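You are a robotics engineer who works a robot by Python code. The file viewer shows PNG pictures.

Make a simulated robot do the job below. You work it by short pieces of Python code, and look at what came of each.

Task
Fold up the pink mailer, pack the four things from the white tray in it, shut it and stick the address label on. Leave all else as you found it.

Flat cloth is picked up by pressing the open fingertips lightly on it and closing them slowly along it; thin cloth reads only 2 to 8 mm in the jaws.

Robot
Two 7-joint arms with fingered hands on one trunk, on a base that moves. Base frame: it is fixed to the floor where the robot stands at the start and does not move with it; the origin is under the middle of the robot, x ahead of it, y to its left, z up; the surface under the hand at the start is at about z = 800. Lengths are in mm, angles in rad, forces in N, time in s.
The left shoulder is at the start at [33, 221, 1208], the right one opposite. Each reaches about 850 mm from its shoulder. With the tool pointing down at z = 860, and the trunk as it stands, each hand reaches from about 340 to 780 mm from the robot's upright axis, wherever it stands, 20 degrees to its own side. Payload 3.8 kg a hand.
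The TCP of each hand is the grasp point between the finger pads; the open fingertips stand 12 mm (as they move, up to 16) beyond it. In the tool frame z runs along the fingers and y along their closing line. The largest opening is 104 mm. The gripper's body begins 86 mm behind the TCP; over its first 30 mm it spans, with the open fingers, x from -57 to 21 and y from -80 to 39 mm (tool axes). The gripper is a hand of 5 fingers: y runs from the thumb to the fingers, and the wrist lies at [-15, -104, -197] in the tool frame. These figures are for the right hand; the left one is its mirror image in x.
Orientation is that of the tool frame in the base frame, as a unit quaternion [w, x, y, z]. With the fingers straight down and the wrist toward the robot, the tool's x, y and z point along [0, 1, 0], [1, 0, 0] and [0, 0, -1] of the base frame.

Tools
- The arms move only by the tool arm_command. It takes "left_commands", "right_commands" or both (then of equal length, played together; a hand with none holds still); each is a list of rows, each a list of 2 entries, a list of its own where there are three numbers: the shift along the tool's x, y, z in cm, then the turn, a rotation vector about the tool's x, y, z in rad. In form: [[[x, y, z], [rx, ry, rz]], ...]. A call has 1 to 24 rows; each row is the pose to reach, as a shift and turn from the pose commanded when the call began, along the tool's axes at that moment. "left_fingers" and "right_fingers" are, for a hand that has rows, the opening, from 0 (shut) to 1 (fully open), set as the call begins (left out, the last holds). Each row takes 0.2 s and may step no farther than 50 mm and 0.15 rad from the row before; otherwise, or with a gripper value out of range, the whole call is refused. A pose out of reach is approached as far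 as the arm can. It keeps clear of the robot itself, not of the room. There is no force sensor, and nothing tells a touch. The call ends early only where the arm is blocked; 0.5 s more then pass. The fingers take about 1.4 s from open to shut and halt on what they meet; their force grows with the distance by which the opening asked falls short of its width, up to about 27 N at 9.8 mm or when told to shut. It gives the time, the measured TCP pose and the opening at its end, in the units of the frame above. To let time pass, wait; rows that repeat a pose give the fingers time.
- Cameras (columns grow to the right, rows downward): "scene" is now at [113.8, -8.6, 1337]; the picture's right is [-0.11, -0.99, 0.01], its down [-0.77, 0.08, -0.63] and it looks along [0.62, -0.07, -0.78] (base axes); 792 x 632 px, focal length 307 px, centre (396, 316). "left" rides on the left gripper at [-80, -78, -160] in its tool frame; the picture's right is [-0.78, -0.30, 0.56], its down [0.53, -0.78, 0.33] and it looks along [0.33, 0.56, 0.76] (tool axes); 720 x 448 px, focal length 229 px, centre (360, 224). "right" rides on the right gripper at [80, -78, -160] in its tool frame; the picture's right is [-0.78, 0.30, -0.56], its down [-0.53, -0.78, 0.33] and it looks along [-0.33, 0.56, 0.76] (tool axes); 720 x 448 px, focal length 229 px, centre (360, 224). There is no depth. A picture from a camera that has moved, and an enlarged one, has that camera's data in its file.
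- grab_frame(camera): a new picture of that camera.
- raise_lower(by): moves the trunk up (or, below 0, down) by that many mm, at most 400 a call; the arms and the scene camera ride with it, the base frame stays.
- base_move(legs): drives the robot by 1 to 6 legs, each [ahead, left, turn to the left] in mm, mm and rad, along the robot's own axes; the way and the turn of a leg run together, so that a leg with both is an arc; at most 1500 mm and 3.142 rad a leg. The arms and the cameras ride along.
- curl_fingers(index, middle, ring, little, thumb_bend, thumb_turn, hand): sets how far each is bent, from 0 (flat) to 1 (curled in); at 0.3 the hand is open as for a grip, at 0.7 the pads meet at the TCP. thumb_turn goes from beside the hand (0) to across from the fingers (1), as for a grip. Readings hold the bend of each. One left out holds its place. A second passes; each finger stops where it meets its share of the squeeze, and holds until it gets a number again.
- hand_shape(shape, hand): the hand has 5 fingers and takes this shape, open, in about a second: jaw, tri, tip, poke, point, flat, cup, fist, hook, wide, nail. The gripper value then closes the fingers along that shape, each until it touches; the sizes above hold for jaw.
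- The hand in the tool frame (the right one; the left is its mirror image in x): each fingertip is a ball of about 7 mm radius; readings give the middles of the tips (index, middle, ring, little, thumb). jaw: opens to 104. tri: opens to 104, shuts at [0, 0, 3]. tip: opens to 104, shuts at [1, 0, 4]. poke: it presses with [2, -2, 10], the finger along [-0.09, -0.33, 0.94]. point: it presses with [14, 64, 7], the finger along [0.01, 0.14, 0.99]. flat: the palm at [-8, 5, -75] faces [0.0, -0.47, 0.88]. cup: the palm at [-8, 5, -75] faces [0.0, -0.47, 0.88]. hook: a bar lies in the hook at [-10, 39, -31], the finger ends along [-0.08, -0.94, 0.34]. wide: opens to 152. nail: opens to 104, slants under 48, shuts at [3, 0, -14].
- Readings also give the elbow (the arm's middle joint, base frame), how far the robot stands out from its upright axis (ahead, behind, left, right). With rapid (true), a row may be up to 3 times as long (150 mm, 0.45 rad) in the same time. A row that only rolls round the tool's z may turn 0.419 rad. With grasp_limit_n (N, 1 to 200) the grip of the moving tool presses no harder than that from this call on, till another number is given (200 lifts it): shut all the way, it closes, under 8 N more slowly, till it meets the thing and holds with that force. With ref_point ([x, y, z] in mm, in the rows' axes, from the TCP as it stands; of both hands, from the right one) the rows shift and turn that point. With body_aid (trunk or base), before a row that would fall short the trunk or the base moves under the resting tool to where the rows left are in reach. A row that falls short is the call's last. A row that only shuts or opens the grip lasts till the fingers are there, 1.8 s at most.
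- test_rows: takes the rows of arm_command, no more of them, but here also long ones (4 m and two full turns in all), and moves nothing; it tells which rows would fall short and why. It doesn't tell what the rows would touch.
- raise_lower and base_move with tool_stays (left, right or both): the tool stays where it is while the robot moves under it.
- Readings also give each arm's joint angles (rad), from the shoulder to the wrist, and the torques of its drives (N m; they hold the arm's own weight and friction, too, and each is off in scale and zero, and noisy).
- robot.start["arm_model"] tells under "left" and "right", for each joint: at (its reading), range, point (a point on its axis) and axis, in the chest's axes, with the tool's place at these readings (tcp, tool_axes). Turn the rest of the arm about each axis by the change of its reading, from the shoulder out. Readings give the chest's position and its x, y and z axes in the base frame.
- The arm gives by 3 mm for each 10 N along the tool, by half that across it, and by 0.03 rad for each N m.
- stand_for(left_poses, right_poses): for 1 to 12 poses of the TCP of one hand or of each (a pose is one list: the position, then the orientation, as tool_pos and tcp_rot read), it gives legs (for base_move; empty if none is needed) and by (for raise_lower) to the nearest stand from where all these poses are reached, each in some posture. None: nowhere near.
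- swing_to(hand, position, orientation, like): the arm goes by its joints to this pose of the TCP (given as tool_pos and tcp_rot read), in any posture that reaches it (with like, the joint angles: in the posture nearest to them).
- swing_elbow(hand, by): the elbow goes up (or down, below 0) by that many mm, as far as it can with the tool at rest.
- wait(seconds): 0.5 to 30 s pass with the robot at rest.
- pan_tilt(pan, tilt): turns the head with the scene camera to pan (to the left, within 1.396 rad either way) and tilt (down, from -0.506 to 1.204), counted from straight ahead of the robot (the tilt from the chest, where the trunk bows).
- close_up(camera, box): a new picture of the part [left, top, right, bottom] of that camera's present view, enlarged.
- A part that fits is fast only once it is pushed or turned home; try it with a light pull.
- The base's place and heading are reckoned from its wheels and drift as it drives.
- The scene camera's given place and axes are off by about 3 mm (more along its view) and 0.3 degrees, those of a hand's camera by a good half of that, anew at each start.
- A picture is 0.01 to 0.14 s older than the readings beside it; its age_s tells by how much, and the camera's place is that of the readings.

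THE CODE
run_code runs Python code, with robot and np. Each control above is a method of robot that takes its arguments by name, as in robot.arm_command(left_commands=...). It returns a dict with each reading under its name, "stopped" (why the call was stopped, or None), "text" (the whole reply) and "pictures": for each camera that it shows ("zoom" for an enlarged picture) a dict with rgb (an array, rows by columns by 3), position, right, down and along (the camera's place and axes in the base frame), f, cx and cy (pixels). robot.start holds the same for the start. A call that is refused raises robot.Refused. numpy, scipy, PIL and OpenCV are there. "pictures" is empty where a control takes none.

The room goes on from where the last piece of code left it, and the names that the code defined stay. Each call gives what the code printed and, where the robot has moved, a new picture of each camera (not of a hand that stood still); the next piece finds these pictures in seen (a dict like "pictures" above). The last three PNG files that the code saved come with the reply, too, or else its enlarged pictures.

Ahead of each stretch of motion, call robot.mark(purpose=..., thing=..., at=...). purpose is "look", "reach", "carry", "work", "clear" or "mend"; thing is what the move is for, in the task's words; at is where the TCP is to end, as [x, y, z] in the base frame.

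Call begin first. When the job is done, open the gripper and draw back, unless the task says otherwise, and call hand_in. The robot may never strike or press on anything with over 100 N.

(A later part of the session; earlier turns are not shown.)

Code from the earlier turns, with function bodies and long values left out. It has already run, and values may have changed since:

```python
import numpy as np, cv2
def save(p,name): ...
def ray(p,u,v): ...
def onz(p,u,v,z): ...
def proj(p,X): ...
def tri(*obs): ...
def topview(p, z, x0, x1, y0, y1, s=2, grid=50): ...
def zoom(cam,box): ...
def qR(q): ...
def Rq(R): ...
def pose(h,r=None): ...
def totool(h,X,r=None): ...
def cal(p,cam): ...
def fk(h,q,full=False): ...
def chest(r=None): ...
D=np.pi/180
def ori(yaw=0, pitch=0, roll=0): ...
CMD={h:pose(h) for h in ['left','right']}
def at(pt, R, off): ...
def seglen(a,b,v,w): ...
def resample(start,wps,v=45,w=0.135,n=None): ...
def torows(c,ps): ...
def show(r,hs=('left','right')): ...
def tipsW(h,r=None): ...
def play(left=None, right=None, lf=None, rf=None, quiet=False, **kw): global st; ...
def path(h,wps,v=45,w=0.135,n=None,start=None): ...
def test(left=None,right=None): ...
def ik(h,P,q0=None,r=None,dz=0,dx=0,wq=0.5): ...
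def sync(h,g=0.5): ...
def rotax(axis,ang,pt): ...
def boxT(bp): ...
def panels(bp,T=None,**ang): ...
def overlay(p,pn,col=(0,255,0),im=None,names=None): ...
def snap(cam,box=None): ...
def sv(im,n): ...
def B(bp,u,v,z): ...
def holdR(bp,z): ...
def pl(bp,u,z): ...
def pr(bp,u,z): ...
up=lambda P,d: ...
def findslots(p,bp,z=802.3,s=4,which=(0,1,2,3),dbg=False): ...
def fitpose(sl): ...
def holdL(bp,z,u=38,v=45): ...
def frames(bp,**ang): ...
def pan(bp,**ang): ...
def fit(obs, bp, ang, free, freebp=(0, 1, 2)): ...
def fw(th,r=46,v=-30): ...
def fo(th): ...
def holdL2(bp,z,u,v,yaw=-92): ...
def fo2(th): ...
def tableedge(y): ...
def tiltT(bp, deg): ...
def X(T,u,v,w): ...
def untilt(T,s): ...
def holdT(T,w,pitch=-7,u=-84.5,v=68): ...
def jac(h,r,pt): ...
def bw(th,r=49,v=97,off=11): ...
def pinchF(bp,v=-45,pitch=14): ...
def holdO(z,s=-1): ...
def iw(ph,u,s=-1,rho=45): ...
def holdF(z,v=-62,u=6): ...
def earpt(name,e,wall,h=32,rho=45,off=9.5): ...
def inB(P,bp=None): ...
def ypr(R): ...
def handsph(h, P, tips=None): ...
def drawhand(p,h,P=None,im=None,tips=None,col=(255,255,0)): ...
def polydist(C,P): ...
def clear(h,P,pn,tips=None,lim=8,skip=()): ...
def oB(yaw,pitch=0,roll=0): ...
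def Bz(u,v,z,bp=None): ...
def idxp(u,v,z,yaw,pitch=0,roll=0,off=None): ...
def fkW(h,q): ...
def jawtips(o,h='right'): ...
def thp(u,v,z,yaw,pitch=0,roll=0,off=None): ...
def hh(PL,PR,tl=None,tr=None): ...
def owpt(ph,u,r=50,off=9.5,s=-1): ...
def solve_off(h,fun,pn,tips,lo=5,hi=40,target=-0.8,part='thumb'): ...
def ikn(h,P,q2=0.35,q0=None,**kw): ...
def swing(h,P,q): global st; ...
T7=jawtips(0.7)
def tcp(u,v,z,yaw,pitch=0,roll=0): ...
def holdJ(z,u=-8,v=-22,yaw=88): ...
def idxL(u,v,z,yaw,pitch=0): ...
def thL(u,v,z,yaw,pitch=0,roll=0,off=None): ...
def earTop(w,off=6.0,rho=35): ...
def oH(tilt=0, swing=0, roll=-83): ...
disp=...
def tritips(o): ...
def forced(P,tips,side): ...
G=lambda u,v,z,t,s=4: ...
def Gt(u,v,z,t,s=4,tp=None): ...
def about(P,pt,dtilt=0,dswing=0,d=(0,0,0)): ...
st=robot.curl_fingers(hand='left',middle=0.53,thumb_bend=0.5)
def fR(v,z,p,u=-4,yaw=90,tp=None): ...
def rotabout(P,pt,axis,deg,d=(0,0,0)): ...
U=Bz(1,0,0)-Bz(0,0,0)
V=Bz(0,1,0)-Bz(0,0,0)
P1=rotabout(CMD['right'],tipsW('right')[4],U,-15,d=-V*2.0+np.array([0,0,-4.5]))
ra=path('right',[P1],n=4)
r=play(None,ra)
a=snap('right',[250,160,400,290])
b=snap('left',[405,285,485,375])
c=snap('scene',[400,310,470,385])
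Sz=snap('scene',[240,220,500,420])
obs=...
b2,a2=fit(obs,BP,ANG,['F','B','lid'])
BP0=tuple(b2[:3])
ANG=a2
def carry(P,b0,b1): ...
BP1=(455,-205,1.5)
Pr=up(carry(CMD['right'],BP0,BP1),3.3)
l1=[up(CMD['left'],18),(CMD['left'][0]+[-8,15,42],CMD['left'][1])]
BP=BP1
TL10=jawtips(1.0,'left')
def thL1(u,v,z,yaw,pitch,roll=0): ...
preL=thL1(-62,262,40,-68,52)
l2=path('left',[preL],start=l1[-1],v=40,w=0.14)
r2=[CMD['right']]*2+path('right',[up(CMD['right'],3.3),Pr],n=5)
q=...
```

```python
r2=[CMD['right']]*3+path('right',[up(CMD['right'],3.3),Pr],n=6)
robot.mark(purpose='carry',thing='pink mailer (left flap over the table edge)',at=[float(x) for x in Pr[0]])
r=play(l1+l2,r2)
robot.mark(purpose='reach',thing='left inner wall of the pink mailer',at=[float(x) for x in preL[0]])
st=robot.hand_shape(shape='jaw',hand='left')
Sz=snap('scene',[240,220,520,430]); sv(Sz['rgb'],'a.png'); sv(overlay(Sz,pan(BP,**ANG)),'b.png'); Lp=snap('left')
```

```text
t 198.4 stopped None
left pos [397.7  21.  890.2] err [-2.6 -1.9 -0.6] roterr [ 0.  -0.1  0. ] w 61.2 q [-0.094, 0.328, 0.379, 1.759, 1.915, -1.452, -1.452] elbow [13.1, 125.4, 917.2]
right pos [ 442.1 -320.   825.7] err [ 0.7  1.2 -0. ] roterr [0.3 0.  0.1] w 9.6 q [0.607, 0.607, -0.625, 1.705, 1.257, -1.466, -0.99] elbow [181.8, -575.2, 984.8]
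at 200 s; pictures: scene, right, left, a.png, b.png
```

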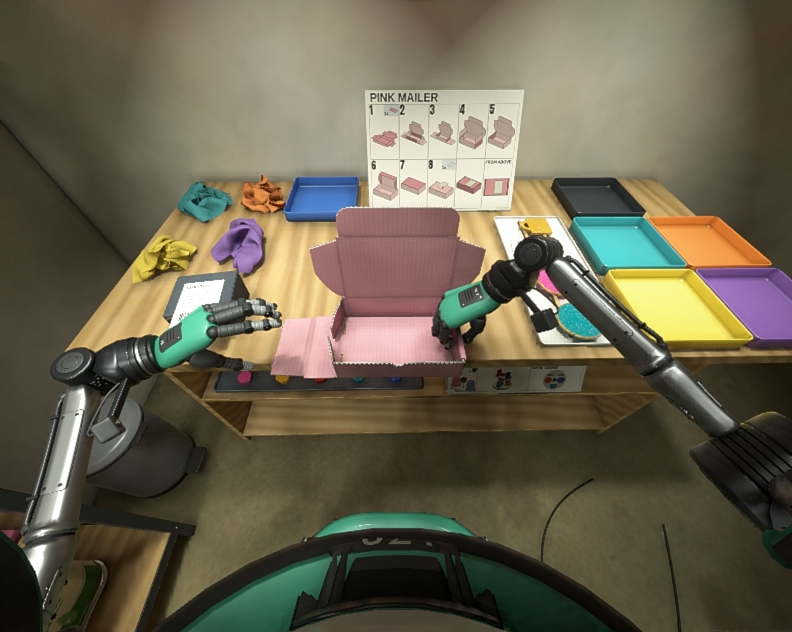

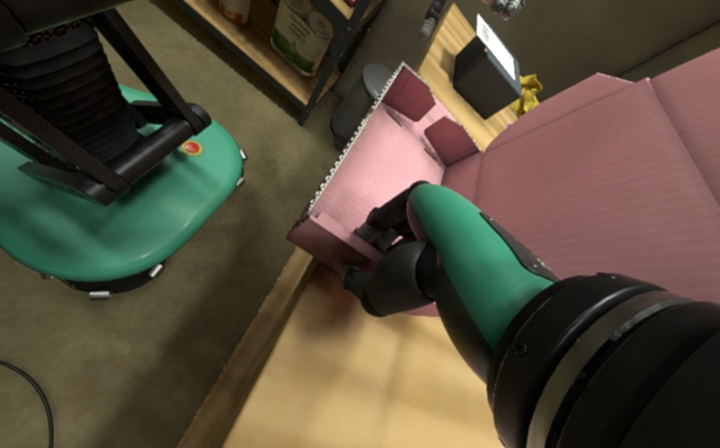

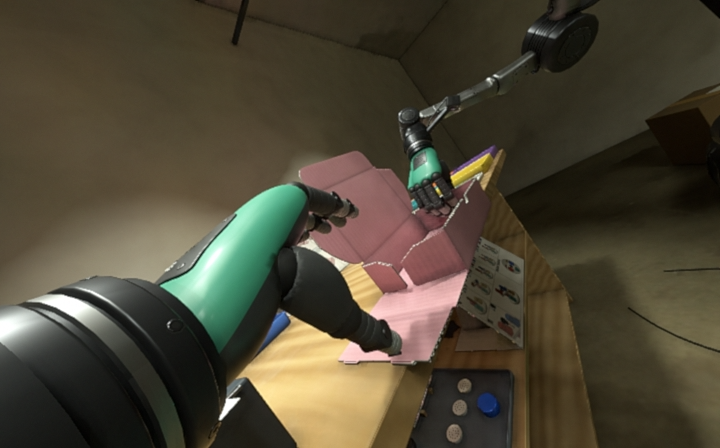

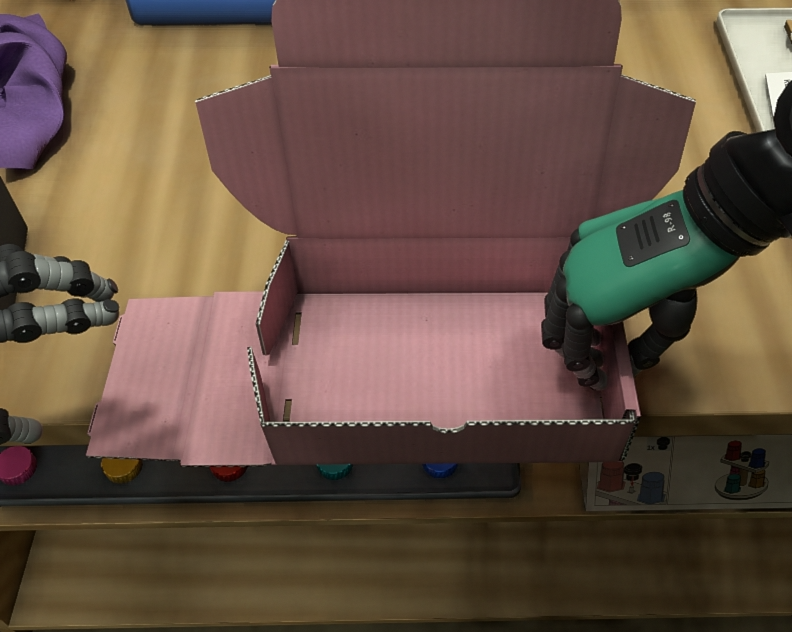

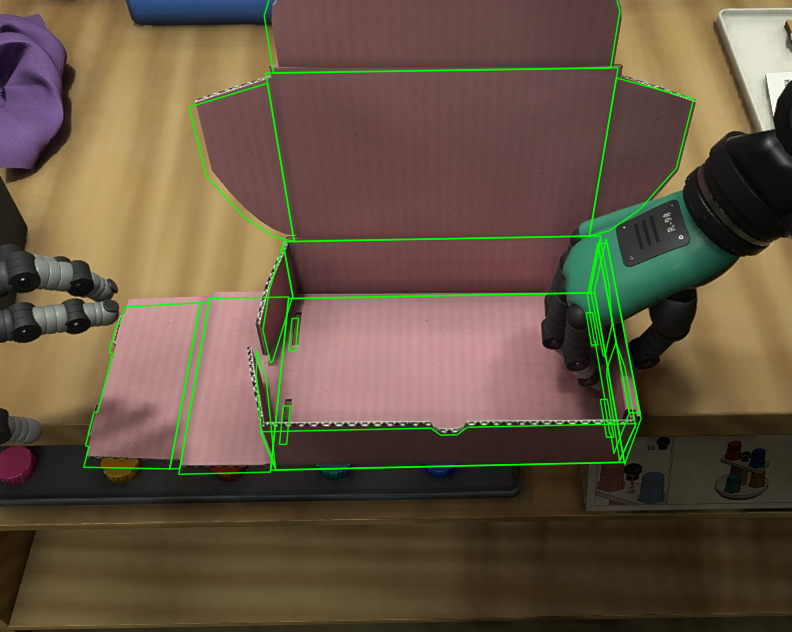

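```python
robot.mark(purpose='clear',thing='right inner wall of the pink mailer',at=[float(x) for x in up(CMD['right'],12)[0]])
r=play(None,[CMD['right'],up(CMD['right'],3),up(CMD['right'],12)],rf=0.4)
print(inB(tipsW('right')).round(1))
Sz=snap('scene',[240,220,520,430]); sv(snap('scene',[420,310,490,385])['rgb'],'a.png'); sv(snap('right',[250,160,400,290])['rgb'],'b.png'); sv(snap('left',[400,165,500,245])['rgb'],'c.png')
```

```text
t 202.9 stopped None
right pos [ 442.2 -321.   837.8] err [0.8 0.2 0.1] roterr [ 0.1  0.1 -0.1] w 40.4 q [0.618, 0.614, -0.618, 1.728, 1.264, -1.485, -0.967] elbow [183.3, -578.6, 990.4]
[[ -23.   -88.3   29.7]
 [  -5.8  -88.8   29.8]
 [  10.5  -87.1   32.9]
 [  27.2  -82.6   44.9]
 [ -15.8 -143.9   34.4]]
at 204 s; pictures: scene, right, a.png, b.png, c.png
```

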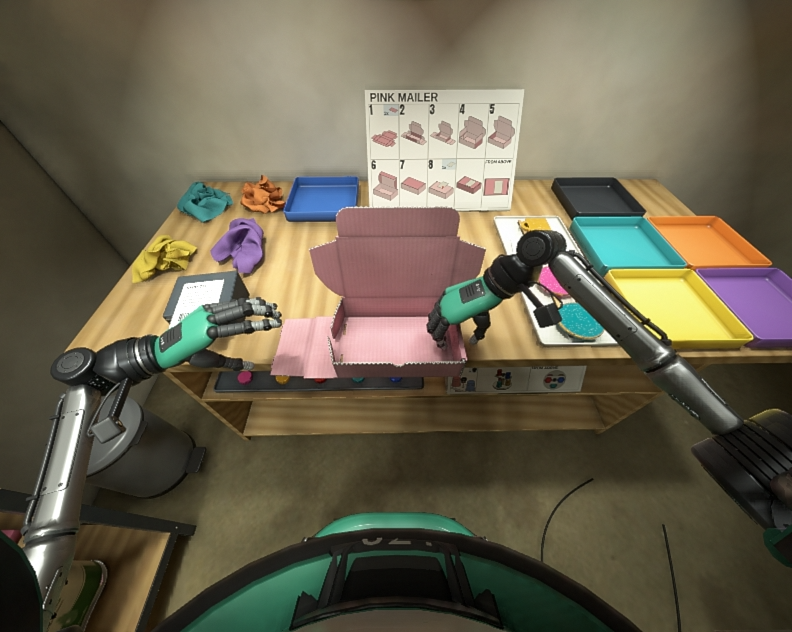

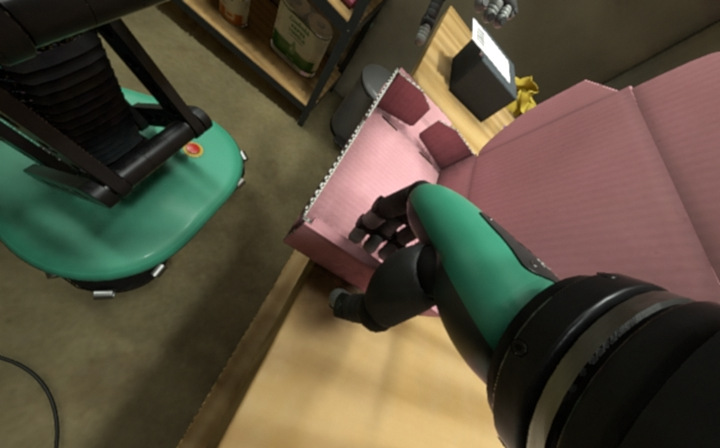

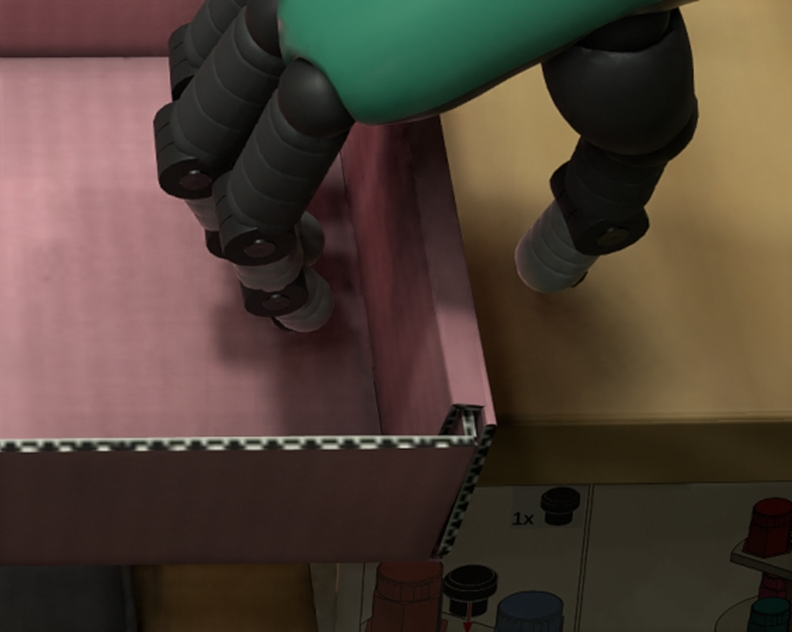

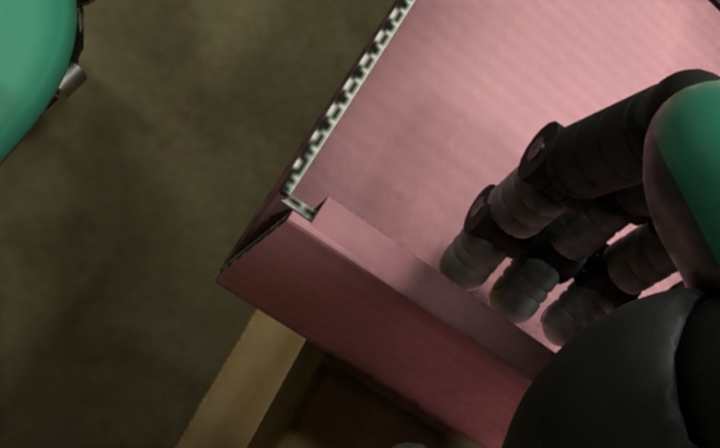

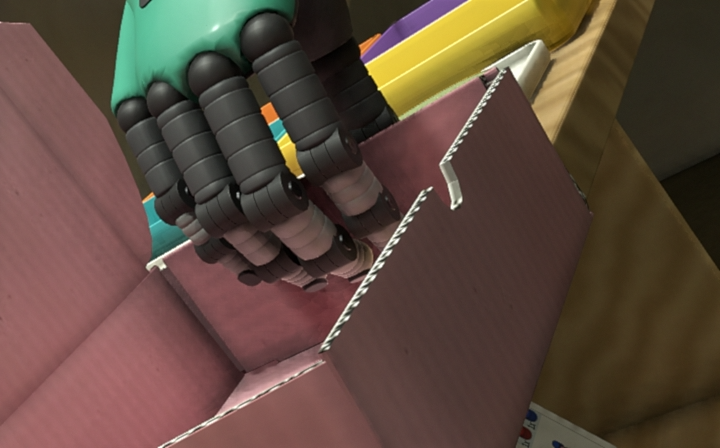

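```python
obs=[(Sz,296.5,328,'floor',37.6,109.5),(Sz,263,423,'F',-130.5,112.5),(Sz,274,463,'F',-71,112.5,-1.5),(Sz,87,455,'iL',-66,238.5),(Sz,128,299,'iL',66,238.5),(Sz,181,464,'oL',-72.5,175.5),(Sz,216,292,'oL',72.5,175.5),(Sz,622,65,'lid',268,-104.5),(Sz,271,67,'lid',268,104.5),(Sz,287,238,'eBL',128,112.5),(Sz,258,323,'eBL',113,179),(Sz,249,347,'eFL',-113,179),(Sz,630,421,'F',-130.5,-112.5)]
b2,a2=fit(obs,BP,ANG,['F','B','lid','eBL','eFL']); sv(overlay(Sz,pan(b2,**a2)),'a.png')
BP=tuple(b2[:3]); ANG=a2
PH=tcp(-8,106,3,90,1); PHm=up(PH,9)
print(inB(PHm[0]+T7@PHm[1].T).round(0).tolist(),clear('right',PHm,pan(BP,**ANG),T7))
def iwL(ph,u,rho,off): return Bz(u,175.5+rho*np.cos(ph*D)+off*np.sin(ph*D),rho*np.sin(ph*D)-off*np.cos(ph*D))
def tablegap(h,P,tp):
    C,Rr,N=handsph(h,P,tp); dx=tableedge(C[:,1])-C[:,0]; dz=C[:,2]-800
    d=np.where((dx>0)&(dz>0),np.hypot(dx,dz),np.maximum(dx,dz))-Rr; i=d.argmin(); return N[i],round(float(d[i]),1)
keyI=[(0,-57,54,-66,62),(20,-57,53,-66,62),(40,-52,52,-66,62),(60,-44,50,-66,62),(80,-38,48,-66,62),(97,-36,47,-66,62)]
arcI=[]
for ph,u,rho,y,p in keyI:
    pn=pan(BP,**dict(ANG,tL=ph)); fun=lambda o:at(iwL(ph,u,rho,o),oB(y,p),TL10[4])
    o=solve_off('left',fun,[pn['iL']],TL10,target=-1.5); P=fun(o); arcI.append(P)
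    print(ph,o,inB(P[0]+TL10[[4,0]]@P[1].T).round(0).tolist(),clear('left',P,pn,TL10,lim=10),clear('left',P,disp,TL10,lim=30),tablegap('left',P,TL10),hh(P,PHm,TL10,T7),clear('right',PHm,{'i':pn['iL']},T7))
```

```text
bp [ 4.591e+02 -2.061e+02  5.000e-01  8.023e+02  0.000e+00  0.000e+00] {'F': 85.4, 'B': 86.4, 'lid': -1.6, 'eBL': 77.5, 'eFL': 74.3} res [0.1 1.1 1.5 0.8 1.2 0.7 1.6 0.2 0.1 0.6 0.3 1.1 3.1]
[[-14.0, 149.0, 9.0], [3.0, 149.0, 9.0], [20.0, 150.0, 13.0], [35.0, 149.0, 30.0], [-8.0, 62.0, 9.0]] {'floor': ('thumbT', 0.2), 'oL': ('middleT', 0.4)}
0 22.0 [[-57.0, 230.0, -22.0], [-39.0, 175.0, 83.0]] {'iL': ('thumb', -1.7)} {} ('thumbT', 9.2) ('middleT', 'index', 20.1) {}
20 14.0 [[-57.0, 230.0, 5.0], [-39.0, 176.0, 110.0]] {'iL': ('thumb', -1.6)} {} ('thumbT', 10.7) ('indexT', 'index', 33.8) {}
40 8.5 [[-52.0, 221.0, 27.0], [-34.0, 167.0, 132.0]] {'iL': ('thumb', -1.7)} {} ('thumbT', 24.1) ('indexT', 'palm', 37.2) {}
60 7.0 [[-44.0, 207.0, 40.0], [-26.0, 152.0, 144.0]] {'iL': ('thumbT', -1.7)} {} ('thumbT', 35.0) ('indexT', 'palm', 36.0) {}
80 7.0 [[-38.0, 191.0, 46.0], [-20.0, 136.0, 151.0]] {'iL': ('thumbT', -1.7)} {} ('thumbT', 41.1) ('thumbT', 'index', 26.3) {'i': ('middle', 7.6)}
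97 7.0 [[-36.0, 177.0, 48.0], [-18.0, 122.0, 152.0]] {'iL': ('thumbT', -1.7)} {} ('thumbT', 42.5) ('thumbT', 'index', 14.1) {'i': ('middle', -5.3)}
at 204 s; pictures: a.png
```

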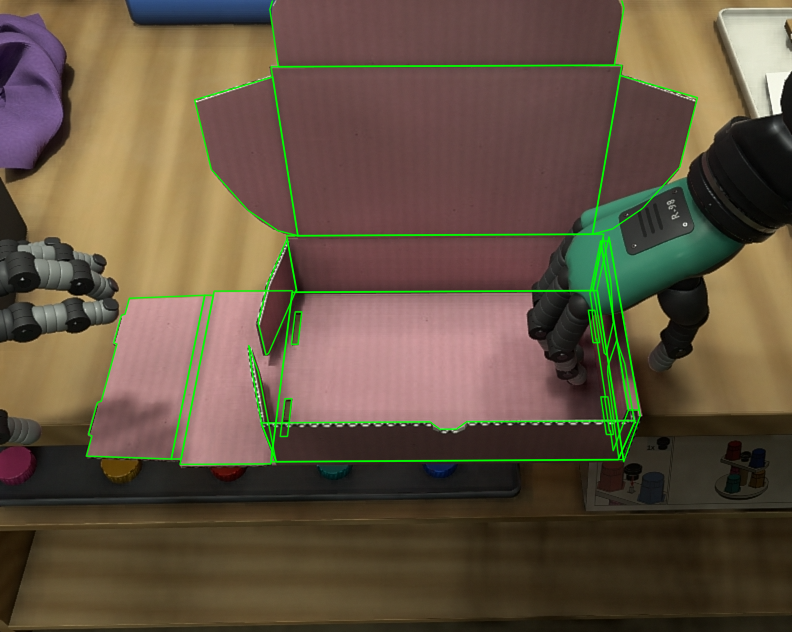

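```python
PH=tcp(-6,106,2,90,-1)
ra=path('right',[tcp(-14,-112,84,90,-2),tcp(-8,60,92,90,-1),tcp(-6,106,80,90,-1),tcp(-6,106,22,90,-1)],v=44)+[tcp(-6,106,10,90,-1),PH]
print(len(ra),[clear('right',P,pan(BP,**ANG),T7,lim=6) for P in ra])
pre=[thL1(-59,262,-2,-66,60),thL1(-58,244,-26,-66,62)]
la=[CMD['left']]*(len(ra)-4)+path('left',pre,n=4)
lb=path('left',arcI[:-1]+[at(iwL(95,-37,47,7),oB(-66,62),TL10[4])],v=14,start=pre[-1]); print(len(lb),[clear('left',P,dict(pan(BP,**ANG),**disp),TL10,lim=8) for P in la[-4:]],[tablegap('left',P,TL10) for P in la[-4:]],min(hh(a,b,TL10,T7)[2] for a,b in zip(la,ra)))
t=robot.test_rows(left_commands=torows(CMD['left'],la+lb),right_commands=torows(CMD['right'],ra+[PH]*len(lb)))['text']; print(t)
```

```text
10 [{}, {}, {}, {}, {}, {}, {}, {}, {'floor': ('thumbT', -0.2), 'oL': ('middleT', -3.2)}, {'floor': ('thumbT', -8.2), 'oL': ('ringT', -7.2)}]
9 [{}, {}, {}, {}] [('thumbT', 28.6), ('thumbT', 15.0), ('thumbT', 10.7), ('thumbT', 10.1)] 35.1
every row is in reach
left fingertips at the last pose, as now bent (base frame): [[437.0, -82.0, 953.0], [453.0, -76.0, 953.0], [467.0, -67.0, 956.0], [473.0, -43.0, 962.0], [419.0, -28.0, 850.0]]
right fingertips at the last pose, as now bent (base frame): [[446.0, -72.0, 800.0], [463.0, -72.0, 800.0], [479.0, -72.0, 804.0], [495.0, -69.0, 816.0], [453.0, -128.0, 802.0]]
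at 206 s; pictures: scene
```

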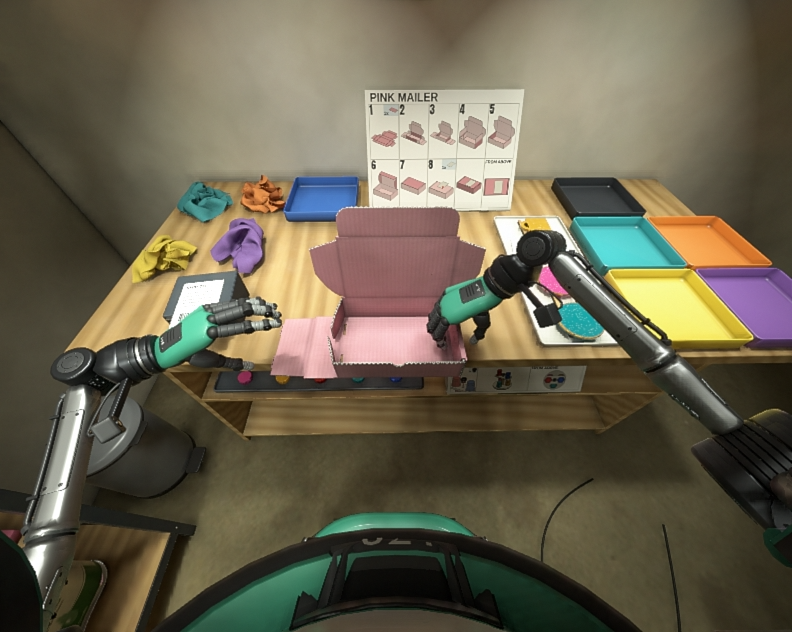

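```python
robot.mark(purpose='work',thing='left inner wall of the pink mailer',at=[float(x) for x in lb[-1][0]])
r=play(la+lb[:5],ra,rf=0.7)
print(inB(tipsW('right')).round(0),inB(tipsW('left')).round(0))
Sz=snap('scene',[240,260,440,410]); sv(Sz['rgb'],'a.png'); sv(snap('left',[300,180,560,400])['rgb'],'b.png')
```

```text
t 209.1 stopped None
left pos [414.1 -11.3 882.6] err [-1.9 -1.9  0.4] roterr [ 0.2 -0.2  0. ] w 94.6 q [-0.045, 0.22, 0.33, 1.642, 1.979, -1.449, -1.585] elbow [24.5, 92.4, 910.4]
right pos [452.9 -97.1 815.2] err [ 0.7  3.1 10.9] roterr [ 1.2 -0.4  0.1] w 71.9 q [0.777, 0.122, -0.883, 1.379, 1.028, -1.264, -0.777] elbow [236.1, -432.1, 976.7]
[[-11. 152.   9.]
 [  6. 152.   9.]
 [ 22. 153.  13.]
 [ 38. 154.  28.]
 [ -5.  66.  10.]] [[-37. 165. 130.]
 [-21. 170. 130.]
 [ -6. 182. 133.]
 [ -1. 203. 138.]
 [-56. 220.  27.]]
at 209 s; pictures: scene, right, left, a.png, b.png
```

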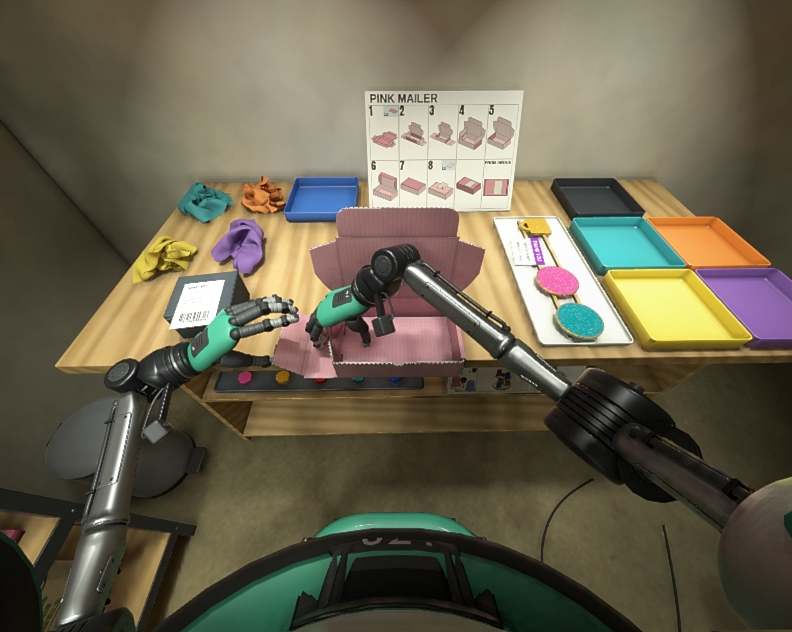

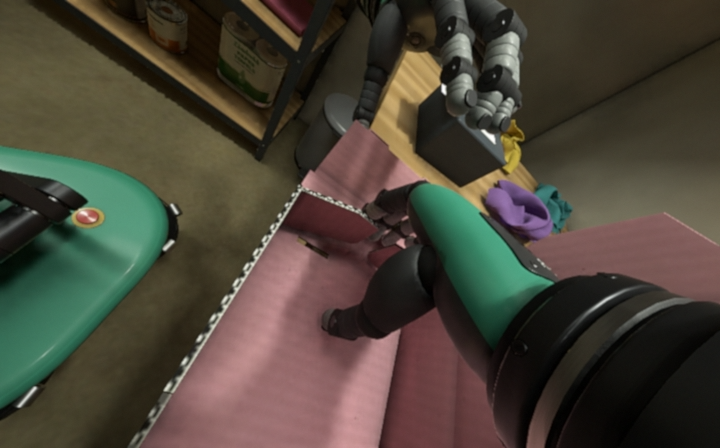

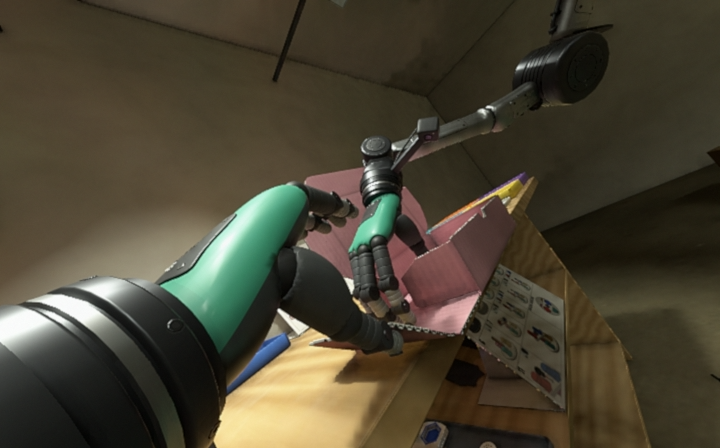

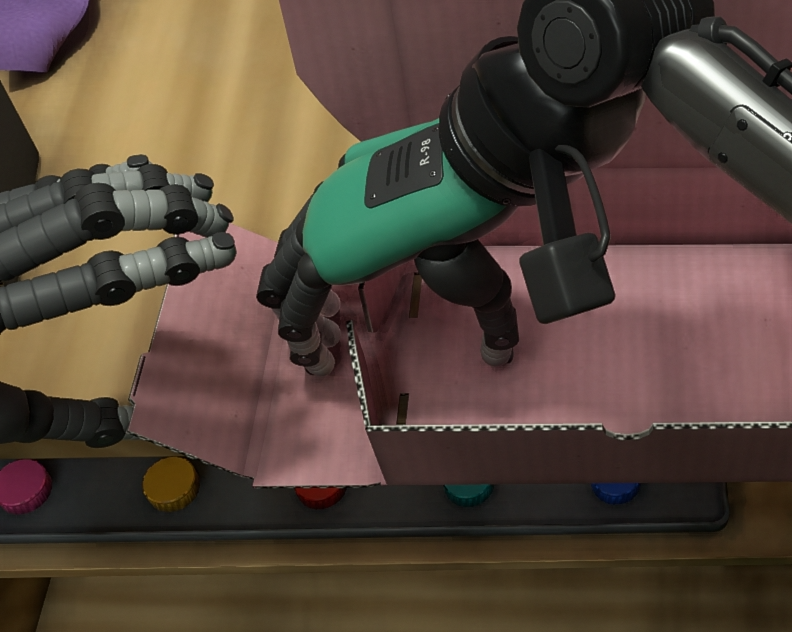

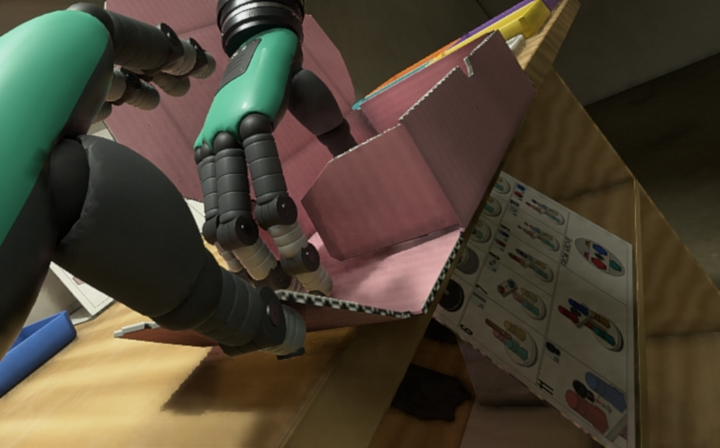

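```python
robot.mark(purpose='work',thing='left inner wall of the pink mailer',at=[float(x) for x in lb[-1][0]])
rel=path('left',[thL1(-45,212,46,-66,62),thL1(-54,246,36,-66,60)],start=lb[-1],n=3)
r=play(lb[5:]+rel,None)
Sz=snap('scene',[240,260,440,410]); sv(Sz['rgb'],'a.png'); Lz=snap('left',[300,180,560,400]); sv(Lz['rgb'],'b.png'); sv(overlay(Sz,pan(BP,**dict(ANG,tL=45))),'c.png')
```

```text
t 212.0 stopped None
left pos [413.1  13.8 891.7] err [-1.7  0.1  0.4] roterr [-0.1 -0.5  0.1] w 96.6 q [-0.051, 0.293, 0.347, 1.646, 2.019, -1.447, -1.559] elbow [23.2, 113.6, 913.5]
at 213 s; pictures: scene, left, a.png, b.png, c.png
```

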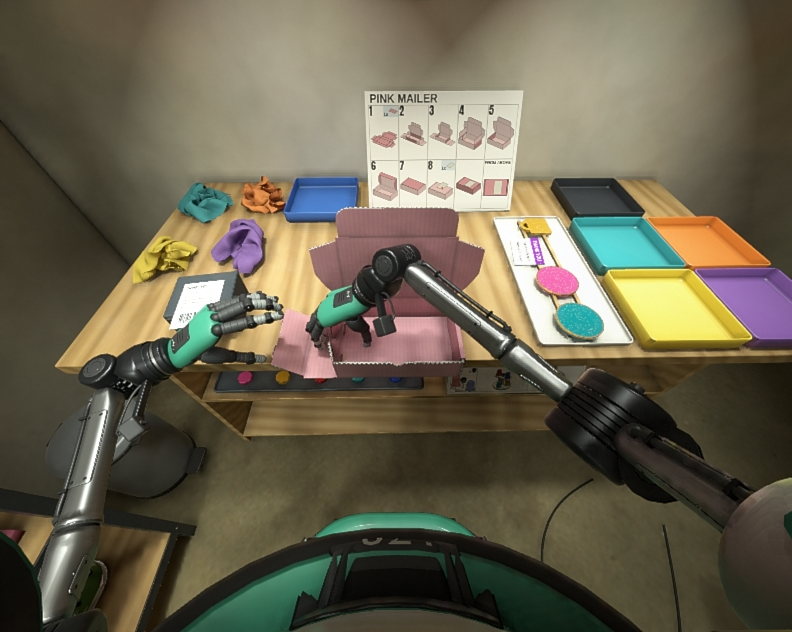

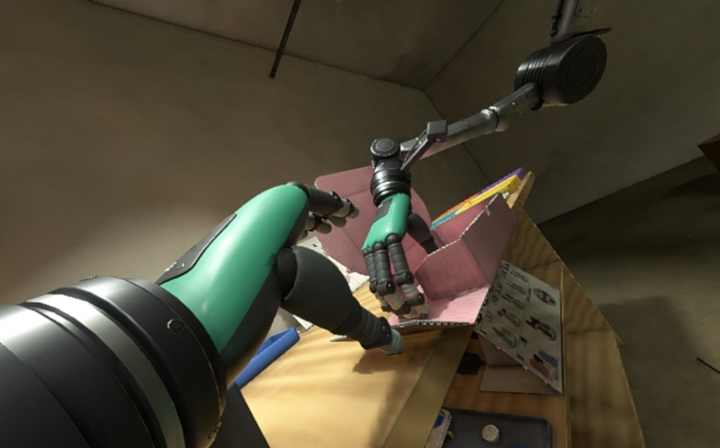

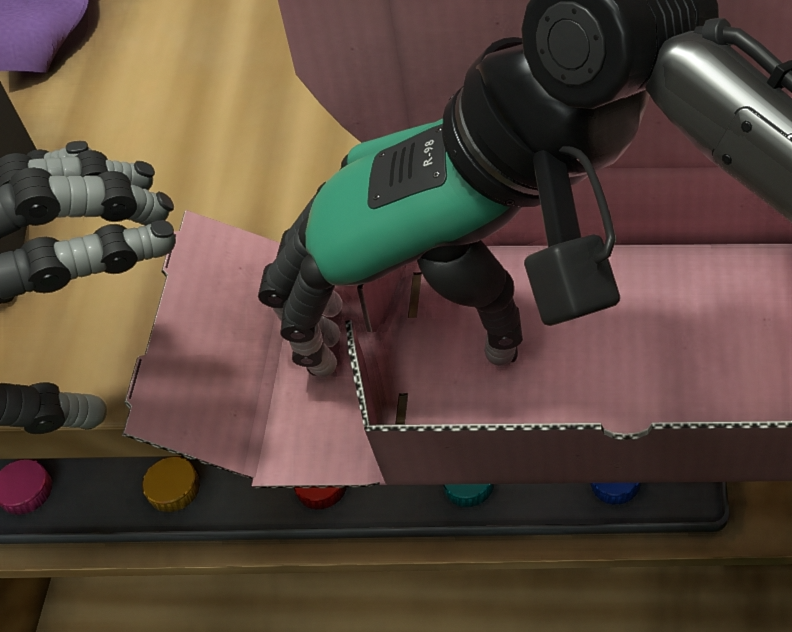

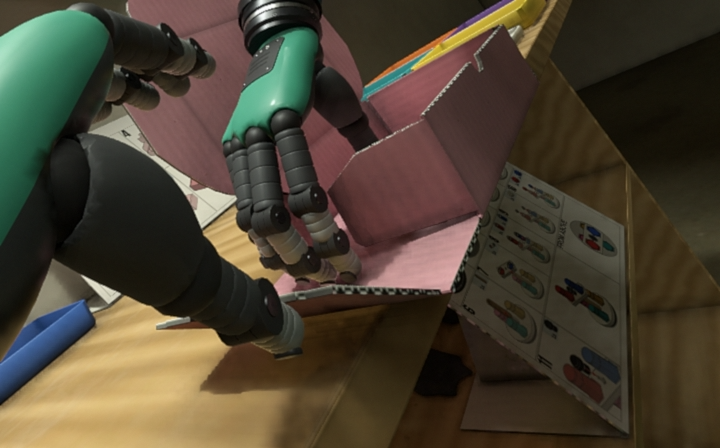

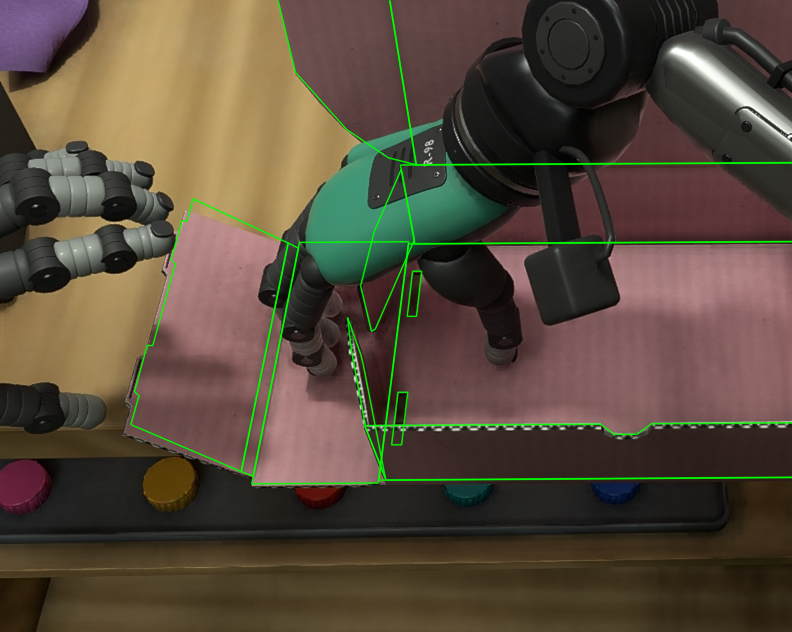

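```python
import inspect
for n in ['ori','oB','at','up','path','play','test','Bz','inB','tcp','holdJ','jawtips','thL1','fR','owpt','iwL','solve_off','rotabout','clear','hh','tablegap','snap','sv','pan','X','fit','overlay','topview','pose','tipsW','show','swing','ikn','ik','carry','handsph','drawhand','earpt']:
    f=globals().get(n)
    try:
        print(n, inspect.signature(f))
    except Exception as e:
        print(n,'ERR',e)
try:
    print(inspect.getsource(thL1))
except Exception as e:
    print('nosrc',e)
print(BP,ANG)
show()
```

```text
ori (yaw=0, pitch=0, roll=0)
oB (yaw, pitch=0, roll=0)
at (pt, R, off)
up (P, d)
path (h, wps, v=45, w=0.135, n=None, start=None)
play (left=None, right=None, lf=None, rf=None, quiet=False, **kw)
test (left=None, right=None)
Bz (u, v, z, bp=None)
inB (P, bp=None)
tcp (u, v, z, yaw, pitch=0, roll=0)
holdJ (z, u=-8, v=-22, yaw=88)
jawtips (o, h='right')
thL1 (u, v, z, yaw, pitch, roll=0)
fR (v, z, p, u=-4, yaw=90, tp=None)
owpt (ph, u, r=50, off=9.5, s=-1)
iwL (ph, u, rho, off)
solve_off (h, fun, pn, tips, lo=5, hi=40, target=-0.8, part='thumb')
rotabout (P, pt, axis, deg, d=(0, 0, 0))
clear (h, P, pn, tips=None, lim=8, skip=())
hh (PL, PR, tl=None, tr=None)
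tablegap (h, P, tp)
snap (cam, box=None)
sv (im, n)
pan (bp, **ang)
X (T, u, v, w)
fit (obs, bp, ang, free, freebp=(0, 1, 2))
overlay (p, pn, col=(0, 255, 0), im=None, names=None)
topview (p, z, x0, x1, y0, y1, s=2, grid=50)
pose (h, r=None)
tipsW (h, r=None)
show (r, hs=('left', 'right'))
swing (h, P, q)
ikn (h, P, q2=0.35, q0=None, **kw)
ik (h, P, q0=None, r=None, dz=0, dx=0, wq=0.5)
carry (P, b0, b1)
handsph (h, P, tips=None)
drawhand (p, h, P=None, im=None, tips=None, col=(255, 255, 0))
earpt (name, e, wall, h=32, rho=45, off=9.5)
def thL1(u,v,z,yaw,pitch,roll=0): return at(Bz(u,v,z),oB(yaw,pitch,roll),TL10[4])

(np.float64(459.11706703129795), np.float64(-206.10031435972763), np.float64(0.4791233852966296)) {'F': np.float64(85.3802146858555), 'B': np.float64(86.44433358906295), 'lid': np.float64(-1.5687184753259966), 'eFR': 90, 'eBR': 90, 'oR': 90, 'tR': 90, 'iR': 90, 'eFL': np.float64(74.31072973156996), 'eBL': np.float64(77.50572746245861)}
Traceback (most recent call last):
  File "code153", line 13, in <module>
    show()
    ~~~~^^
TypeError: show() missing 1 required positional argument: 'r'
at 213 s; pictures: none, as the robot has not moved
```

```python
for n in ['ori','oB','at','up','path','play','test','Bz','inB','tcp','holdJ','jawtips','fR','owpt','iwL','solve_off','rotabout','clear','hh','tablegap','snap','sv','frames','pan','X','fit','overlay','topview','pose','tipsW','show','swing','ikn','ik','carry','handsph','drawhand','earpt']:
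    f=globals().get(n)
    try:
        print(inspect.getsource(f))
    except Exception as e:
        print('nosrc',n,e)
S=snap('scene'); sv(S['rgb'],'a.png') if isinstance(S,dict) else None
```

```text
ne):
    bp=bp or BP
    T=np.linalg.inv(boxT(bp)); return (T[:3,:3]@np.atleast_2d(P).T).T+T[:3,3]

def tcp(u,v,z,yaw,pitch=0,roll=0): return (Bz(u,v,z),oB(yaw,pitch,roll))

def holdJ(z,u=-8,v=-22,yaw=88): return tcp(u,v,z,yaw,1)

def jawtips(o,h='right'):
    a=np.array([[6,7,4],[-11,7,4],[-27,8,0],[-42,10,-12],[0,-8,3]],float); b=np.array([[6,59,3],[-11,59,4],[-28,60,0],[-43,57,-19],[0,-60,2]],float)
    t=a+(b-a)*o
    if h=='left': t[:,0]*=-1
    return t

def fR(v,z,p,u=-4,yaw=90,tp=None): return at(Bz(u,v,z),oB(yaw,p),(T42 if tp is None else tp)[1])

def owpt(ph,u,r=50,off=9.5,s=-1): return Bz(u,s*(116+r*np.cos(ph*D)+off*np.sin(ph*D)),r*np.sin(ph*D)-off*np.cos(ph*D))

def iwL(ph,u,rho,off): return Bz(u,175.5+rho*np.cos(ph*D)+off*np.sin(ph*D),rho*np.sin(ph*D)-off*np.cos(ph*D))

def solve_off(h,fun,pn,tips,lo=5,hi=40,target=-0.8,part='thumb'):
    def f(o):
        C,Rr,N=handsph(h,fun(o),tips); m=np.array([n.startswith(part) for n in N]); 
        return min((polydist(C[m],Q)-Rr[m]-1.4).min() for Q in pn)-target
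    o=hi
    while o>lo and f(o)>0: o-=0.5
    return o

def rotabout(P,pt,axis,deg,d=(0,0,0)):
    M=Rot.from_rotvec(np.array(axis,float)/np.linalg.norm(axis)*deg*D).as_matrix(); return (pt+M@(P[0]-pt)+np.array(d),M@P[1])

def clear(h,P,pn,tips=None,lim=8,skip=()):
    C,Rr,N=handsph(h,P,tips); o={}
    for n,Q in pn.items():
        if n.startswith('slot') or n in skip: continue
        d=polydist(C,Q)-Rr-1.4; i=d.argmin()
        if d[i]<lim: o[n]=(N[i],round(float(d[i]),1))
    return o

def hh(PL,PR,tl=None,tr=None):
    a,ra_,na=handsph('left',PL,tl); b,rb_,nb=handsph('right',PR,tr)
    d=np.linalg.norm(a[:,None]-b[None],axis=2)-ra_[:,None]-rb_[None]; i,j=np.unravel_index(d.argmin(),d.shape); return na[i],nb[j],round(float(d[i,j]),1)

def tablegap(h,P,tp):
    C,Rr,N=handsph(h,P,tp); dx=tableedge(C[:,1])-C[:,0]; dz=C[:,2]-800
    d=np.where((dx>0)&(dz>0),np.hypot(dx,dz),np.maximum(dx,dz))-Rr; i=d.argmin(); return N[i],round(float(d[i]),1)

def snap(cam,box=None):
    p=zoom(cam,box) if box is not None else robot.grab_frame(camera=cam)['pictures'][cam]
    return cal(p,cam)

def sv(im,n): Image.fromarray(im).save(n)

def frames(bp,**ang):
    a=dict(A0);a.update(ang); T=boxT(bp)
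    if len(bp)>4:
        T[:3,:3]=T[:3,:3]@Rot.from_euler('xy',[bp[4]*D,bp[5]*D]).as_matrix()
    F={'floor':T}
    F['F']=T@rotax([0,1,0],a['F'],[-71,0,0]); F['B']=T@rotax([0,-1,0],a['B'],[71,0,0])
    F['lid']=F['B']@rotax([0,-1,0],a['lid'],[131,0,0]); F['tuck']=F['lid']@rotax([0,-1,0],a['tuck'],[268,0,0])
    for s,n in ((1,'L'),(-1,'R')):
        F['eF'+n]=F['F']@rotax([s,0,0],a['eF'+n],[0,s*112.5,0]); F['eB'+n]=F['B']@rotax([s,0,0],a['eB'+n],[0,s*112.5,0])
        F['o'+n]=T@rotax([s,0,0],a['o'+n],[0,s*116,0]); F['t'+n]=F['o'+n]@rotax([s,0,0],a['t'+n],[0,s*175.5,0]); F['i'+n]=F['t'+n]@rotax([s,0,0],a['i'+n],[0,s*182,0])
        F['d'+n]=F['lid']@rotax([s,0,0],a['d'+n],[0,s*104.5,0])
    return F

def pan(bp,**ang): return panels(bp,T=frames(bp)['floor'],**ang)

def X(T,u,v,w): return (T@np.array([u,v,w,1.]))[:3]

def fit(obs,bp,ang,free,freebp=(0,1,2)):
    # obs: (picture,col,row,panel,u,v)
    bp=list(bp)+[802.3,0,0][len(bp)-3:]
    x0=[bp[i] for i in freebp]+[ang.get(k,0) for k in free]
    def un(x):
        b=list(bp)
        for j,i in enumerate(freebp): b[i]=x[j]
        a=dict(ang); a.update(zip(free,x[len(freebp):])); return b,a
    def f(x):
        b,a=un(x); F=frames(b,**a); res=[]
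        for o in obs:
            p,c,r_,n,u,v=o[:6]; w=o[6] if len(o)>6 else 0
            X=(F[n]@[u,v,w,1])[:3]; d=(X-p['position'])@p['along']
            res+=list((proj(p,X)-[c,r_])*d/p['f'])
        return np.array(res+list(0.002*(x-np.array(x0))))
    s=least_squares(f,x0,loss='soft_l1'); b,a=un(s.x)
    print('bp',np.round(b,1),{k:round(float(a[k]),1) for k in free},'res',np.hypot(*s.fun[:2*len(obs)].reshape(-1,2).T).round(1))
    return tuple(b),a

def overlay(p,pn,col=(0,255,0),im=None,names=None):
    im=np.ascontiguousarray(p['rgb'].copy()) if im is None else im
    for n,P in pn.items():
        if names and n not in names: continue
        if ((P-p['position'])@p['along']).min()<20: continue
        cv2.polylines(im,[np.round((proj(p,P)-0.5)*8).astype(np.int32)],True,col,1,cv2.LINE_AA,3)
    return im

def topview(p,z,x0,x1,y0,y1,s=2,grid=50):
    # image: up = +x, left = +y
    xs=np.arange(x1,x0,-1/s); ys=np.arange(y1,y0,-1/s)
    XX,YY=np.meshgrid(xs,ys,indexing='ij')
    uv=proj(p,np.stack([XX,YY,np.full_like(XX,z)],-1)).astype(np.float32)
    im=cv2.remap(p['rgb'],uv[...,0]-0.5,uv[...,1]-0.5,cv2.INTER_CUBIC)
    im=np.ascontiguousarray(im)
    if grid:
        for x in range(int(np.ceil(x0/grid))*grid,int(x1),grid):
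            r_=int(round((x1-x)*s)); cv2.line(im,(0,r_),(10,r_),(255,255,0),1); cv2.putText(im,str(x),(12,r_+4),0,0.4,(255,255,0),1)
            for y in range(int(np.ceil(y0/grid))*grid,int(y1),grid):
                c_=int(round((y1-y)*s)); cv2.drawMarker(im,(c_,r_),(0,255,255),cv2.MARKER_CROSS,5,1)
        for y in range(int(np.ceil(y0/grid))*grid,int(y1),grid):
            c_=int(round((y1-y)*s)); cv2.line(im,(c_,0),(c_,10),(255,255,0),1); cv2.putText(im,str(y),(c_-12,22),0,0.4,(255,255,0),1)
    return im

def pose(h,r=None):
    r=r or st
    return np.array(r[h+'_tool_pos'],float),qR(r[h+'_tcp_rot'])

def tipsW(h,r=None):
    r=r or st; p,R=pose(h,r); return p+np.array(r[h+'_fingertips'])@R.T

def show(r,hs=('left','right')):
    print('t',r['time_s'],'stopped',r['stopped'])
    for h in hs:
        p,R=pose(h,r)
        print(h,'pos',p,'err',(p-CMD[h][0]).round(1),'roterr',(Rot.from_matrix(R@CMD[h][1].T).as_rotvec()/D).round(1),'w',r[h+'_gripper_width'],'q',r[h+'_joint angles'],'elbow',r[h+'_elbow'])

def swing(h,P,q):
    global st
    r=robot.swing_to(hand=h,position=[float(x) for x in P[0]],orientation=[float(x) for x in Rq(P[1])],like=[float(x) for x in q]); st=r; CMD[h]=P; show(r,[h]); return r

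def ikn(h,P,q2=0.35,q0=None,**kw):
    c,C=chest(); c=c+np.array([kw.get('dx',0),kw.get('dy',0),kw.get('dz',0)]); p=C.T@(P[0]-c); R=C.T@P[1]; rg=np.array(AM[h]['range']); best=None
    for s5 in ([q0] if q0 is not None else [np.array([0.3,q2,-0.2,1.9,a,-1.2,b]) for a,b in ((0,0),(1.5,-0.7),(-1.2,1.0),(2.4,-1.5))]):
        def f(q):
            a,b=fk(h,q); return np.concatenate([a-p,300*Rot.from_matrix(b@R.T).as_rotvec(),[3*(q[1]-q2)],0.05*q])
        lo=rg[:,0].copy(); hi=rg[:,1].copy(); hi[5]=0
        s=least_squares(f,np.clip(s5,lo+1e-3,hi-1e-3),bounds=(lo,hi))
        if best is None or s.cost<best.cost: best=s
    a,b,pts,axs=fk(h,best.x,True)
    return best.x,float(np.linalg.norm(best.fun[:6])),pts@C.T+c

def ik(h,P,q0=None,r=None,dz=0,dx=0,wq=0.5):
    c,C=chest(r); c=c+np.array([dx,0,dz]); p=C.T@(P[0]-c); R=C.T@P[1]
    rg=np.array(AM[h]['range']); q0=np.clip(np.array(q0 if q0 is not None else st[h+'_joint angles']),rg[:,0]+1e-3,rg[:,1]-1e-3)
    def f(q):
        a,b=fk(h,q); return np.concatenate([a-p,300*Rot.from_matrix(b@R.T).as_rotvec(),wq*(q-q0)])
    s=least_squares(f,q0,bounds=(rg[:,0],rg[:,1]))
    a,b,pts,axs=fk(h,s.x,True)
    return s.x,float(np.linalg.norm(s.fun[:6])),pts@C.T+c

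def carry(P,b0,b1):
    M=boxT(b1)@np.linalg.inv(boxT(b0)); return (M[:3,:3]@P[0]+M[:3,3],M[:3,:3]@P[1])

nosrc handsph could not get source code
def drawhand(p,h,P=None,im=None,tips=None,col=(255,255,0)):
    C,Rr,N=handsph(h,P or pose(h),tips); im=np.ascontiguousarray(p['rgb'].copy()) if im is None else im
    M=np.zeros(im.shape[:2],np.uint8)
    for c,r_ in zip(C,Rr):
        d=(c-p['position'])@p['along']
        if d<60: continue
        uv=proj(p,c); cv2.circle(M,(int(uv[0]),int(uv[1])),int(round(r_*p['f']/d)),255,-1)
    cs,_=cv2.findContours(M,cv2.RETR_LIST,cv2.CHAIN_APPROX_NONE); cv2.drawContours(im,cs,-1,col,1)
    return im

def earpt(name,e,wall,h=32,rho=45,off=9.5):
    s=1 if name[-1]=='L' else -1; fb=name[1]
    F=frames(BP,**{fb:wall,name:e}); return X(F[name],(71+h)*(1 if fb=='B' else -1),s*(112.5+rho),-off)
at 215 s; pictures: a.png
```

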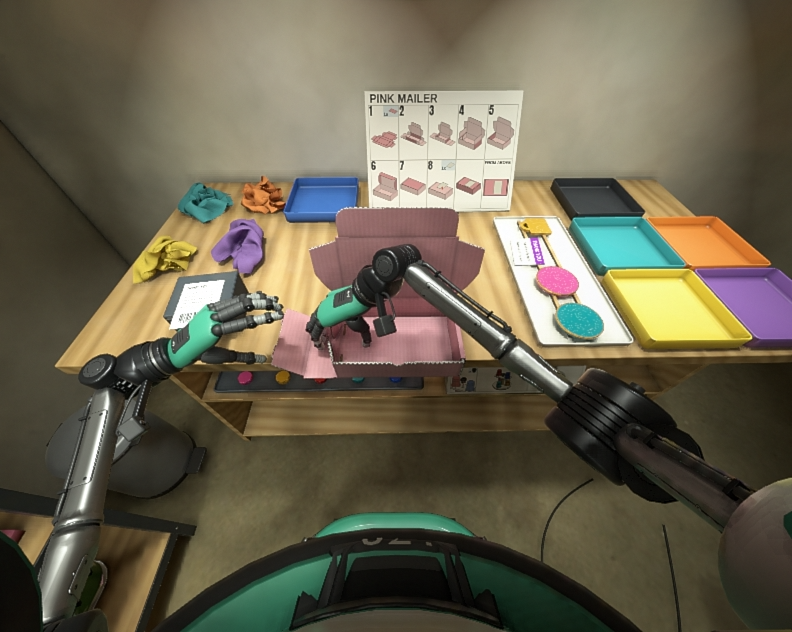

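```python
Z=snap('scene',[240,190,500,400]); sv(Z['rgb'],'a.png')
ANG['tL']=39
sv(overlay(Z,pan(BP,**ANG)),'b.png')
show(st)
print({k:st[k] for k in st if k not in('text','pictures')})
```

```text
t 212.0 stopped None
left pos [413.1  13.8 891.7] err [-1.7  0.1  0.4] roterr [-0.1 -0.5  0.1] w 96.6 q [-0.051, 0.293, 0.347, 1.646, 2.019, -1.447, -1.559] elbow [23.2, 113.6, 913.5]
right pos [451.4 -99.6 813.6] err [-0.8  0.6  9.3] roterr [ 1.3 -0.7  0.2] w 73.5 q [0.775, 0.126, -0.881, 1.382, 1.03, -1.262, -0.78] elbow [235.9, -436.2, 976.4]
{'stopped': None, 'time_s': 212.0, 'left_tool_pos': [413.1, 13.8, 891.7], 'left_tcp_rot': [0.49, 0.845, 0.182, 0.11], 'left_gripper_width': 96.6, 'left_shape': 'jaw', 'left_bend': [0.31, 0.3, 0.3, 0.31, 0.33, 0.97], 'left_fingertips': [[-6.3, 58.3, 2.7], [10.4, 58.5, 4.6], [28.4, 59.5, -0.6], [42.5, 55.6, -18.3], [0.2, -59.4, 1.0]], 'left_joint angles': [-0.051, 0.293, 0.347, 1.646, 2.019, -1.447, -1.559], 'left_joint torques': [8.1, 5.24, 1.88, 7.16, 1.72, -0.13, -0.02], 'left_elbow': [23.2, 113.6, 913.5], 'right_tool_pos': [451.4, -99.6, 813.6], 'right_tcp_rot': [0.006, -0.006, 1.0, 0.003], 'right_gripper_width': 73.5, 'right_shape': 'jaw', 'right_bend': [0.42, 0.42, 0.42, 0.43, 0.41, 0.99], 'right_fingertips': [[6.1, 43.2, 4.5], [-11.1, 44.0, 3.6], [-27.4, 43.7, 0.7], [-43.0, 45.0, -14.3], [0.2, -45.2, 2.8]], 'right_joint angles': [0.775, 0.126, -0.881, 1.382, 1.03, -1.262, -0.78], 'right_joint torques': [5.04, -0.95, 0.5, 1.66, -0.81, -0.22, -0.06], 'right_elbow': [235.9, -436.2, 976.4], "left joints allow a turn about the tool's z of": [1.92, -3.84], 'trunk travel left (down, up)': [-267.0, 189.0], 'robot x, y, heading': [2.6, -202.1, 0.0], 'stands out': [518.0, 316.0, 475.0, 312.0], 'chest position': [-4.6, -202.6, 1196.1], 'chest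 axes': [[0.9957, 0.0013, -0.0929], [-0.0012, 1.0, 0.001], [0.0929, -0.0008, 0.9957]], 'head pan, tilt': [0.0, 0.799]}
at 217 s; pictures: a.png, b.png
```

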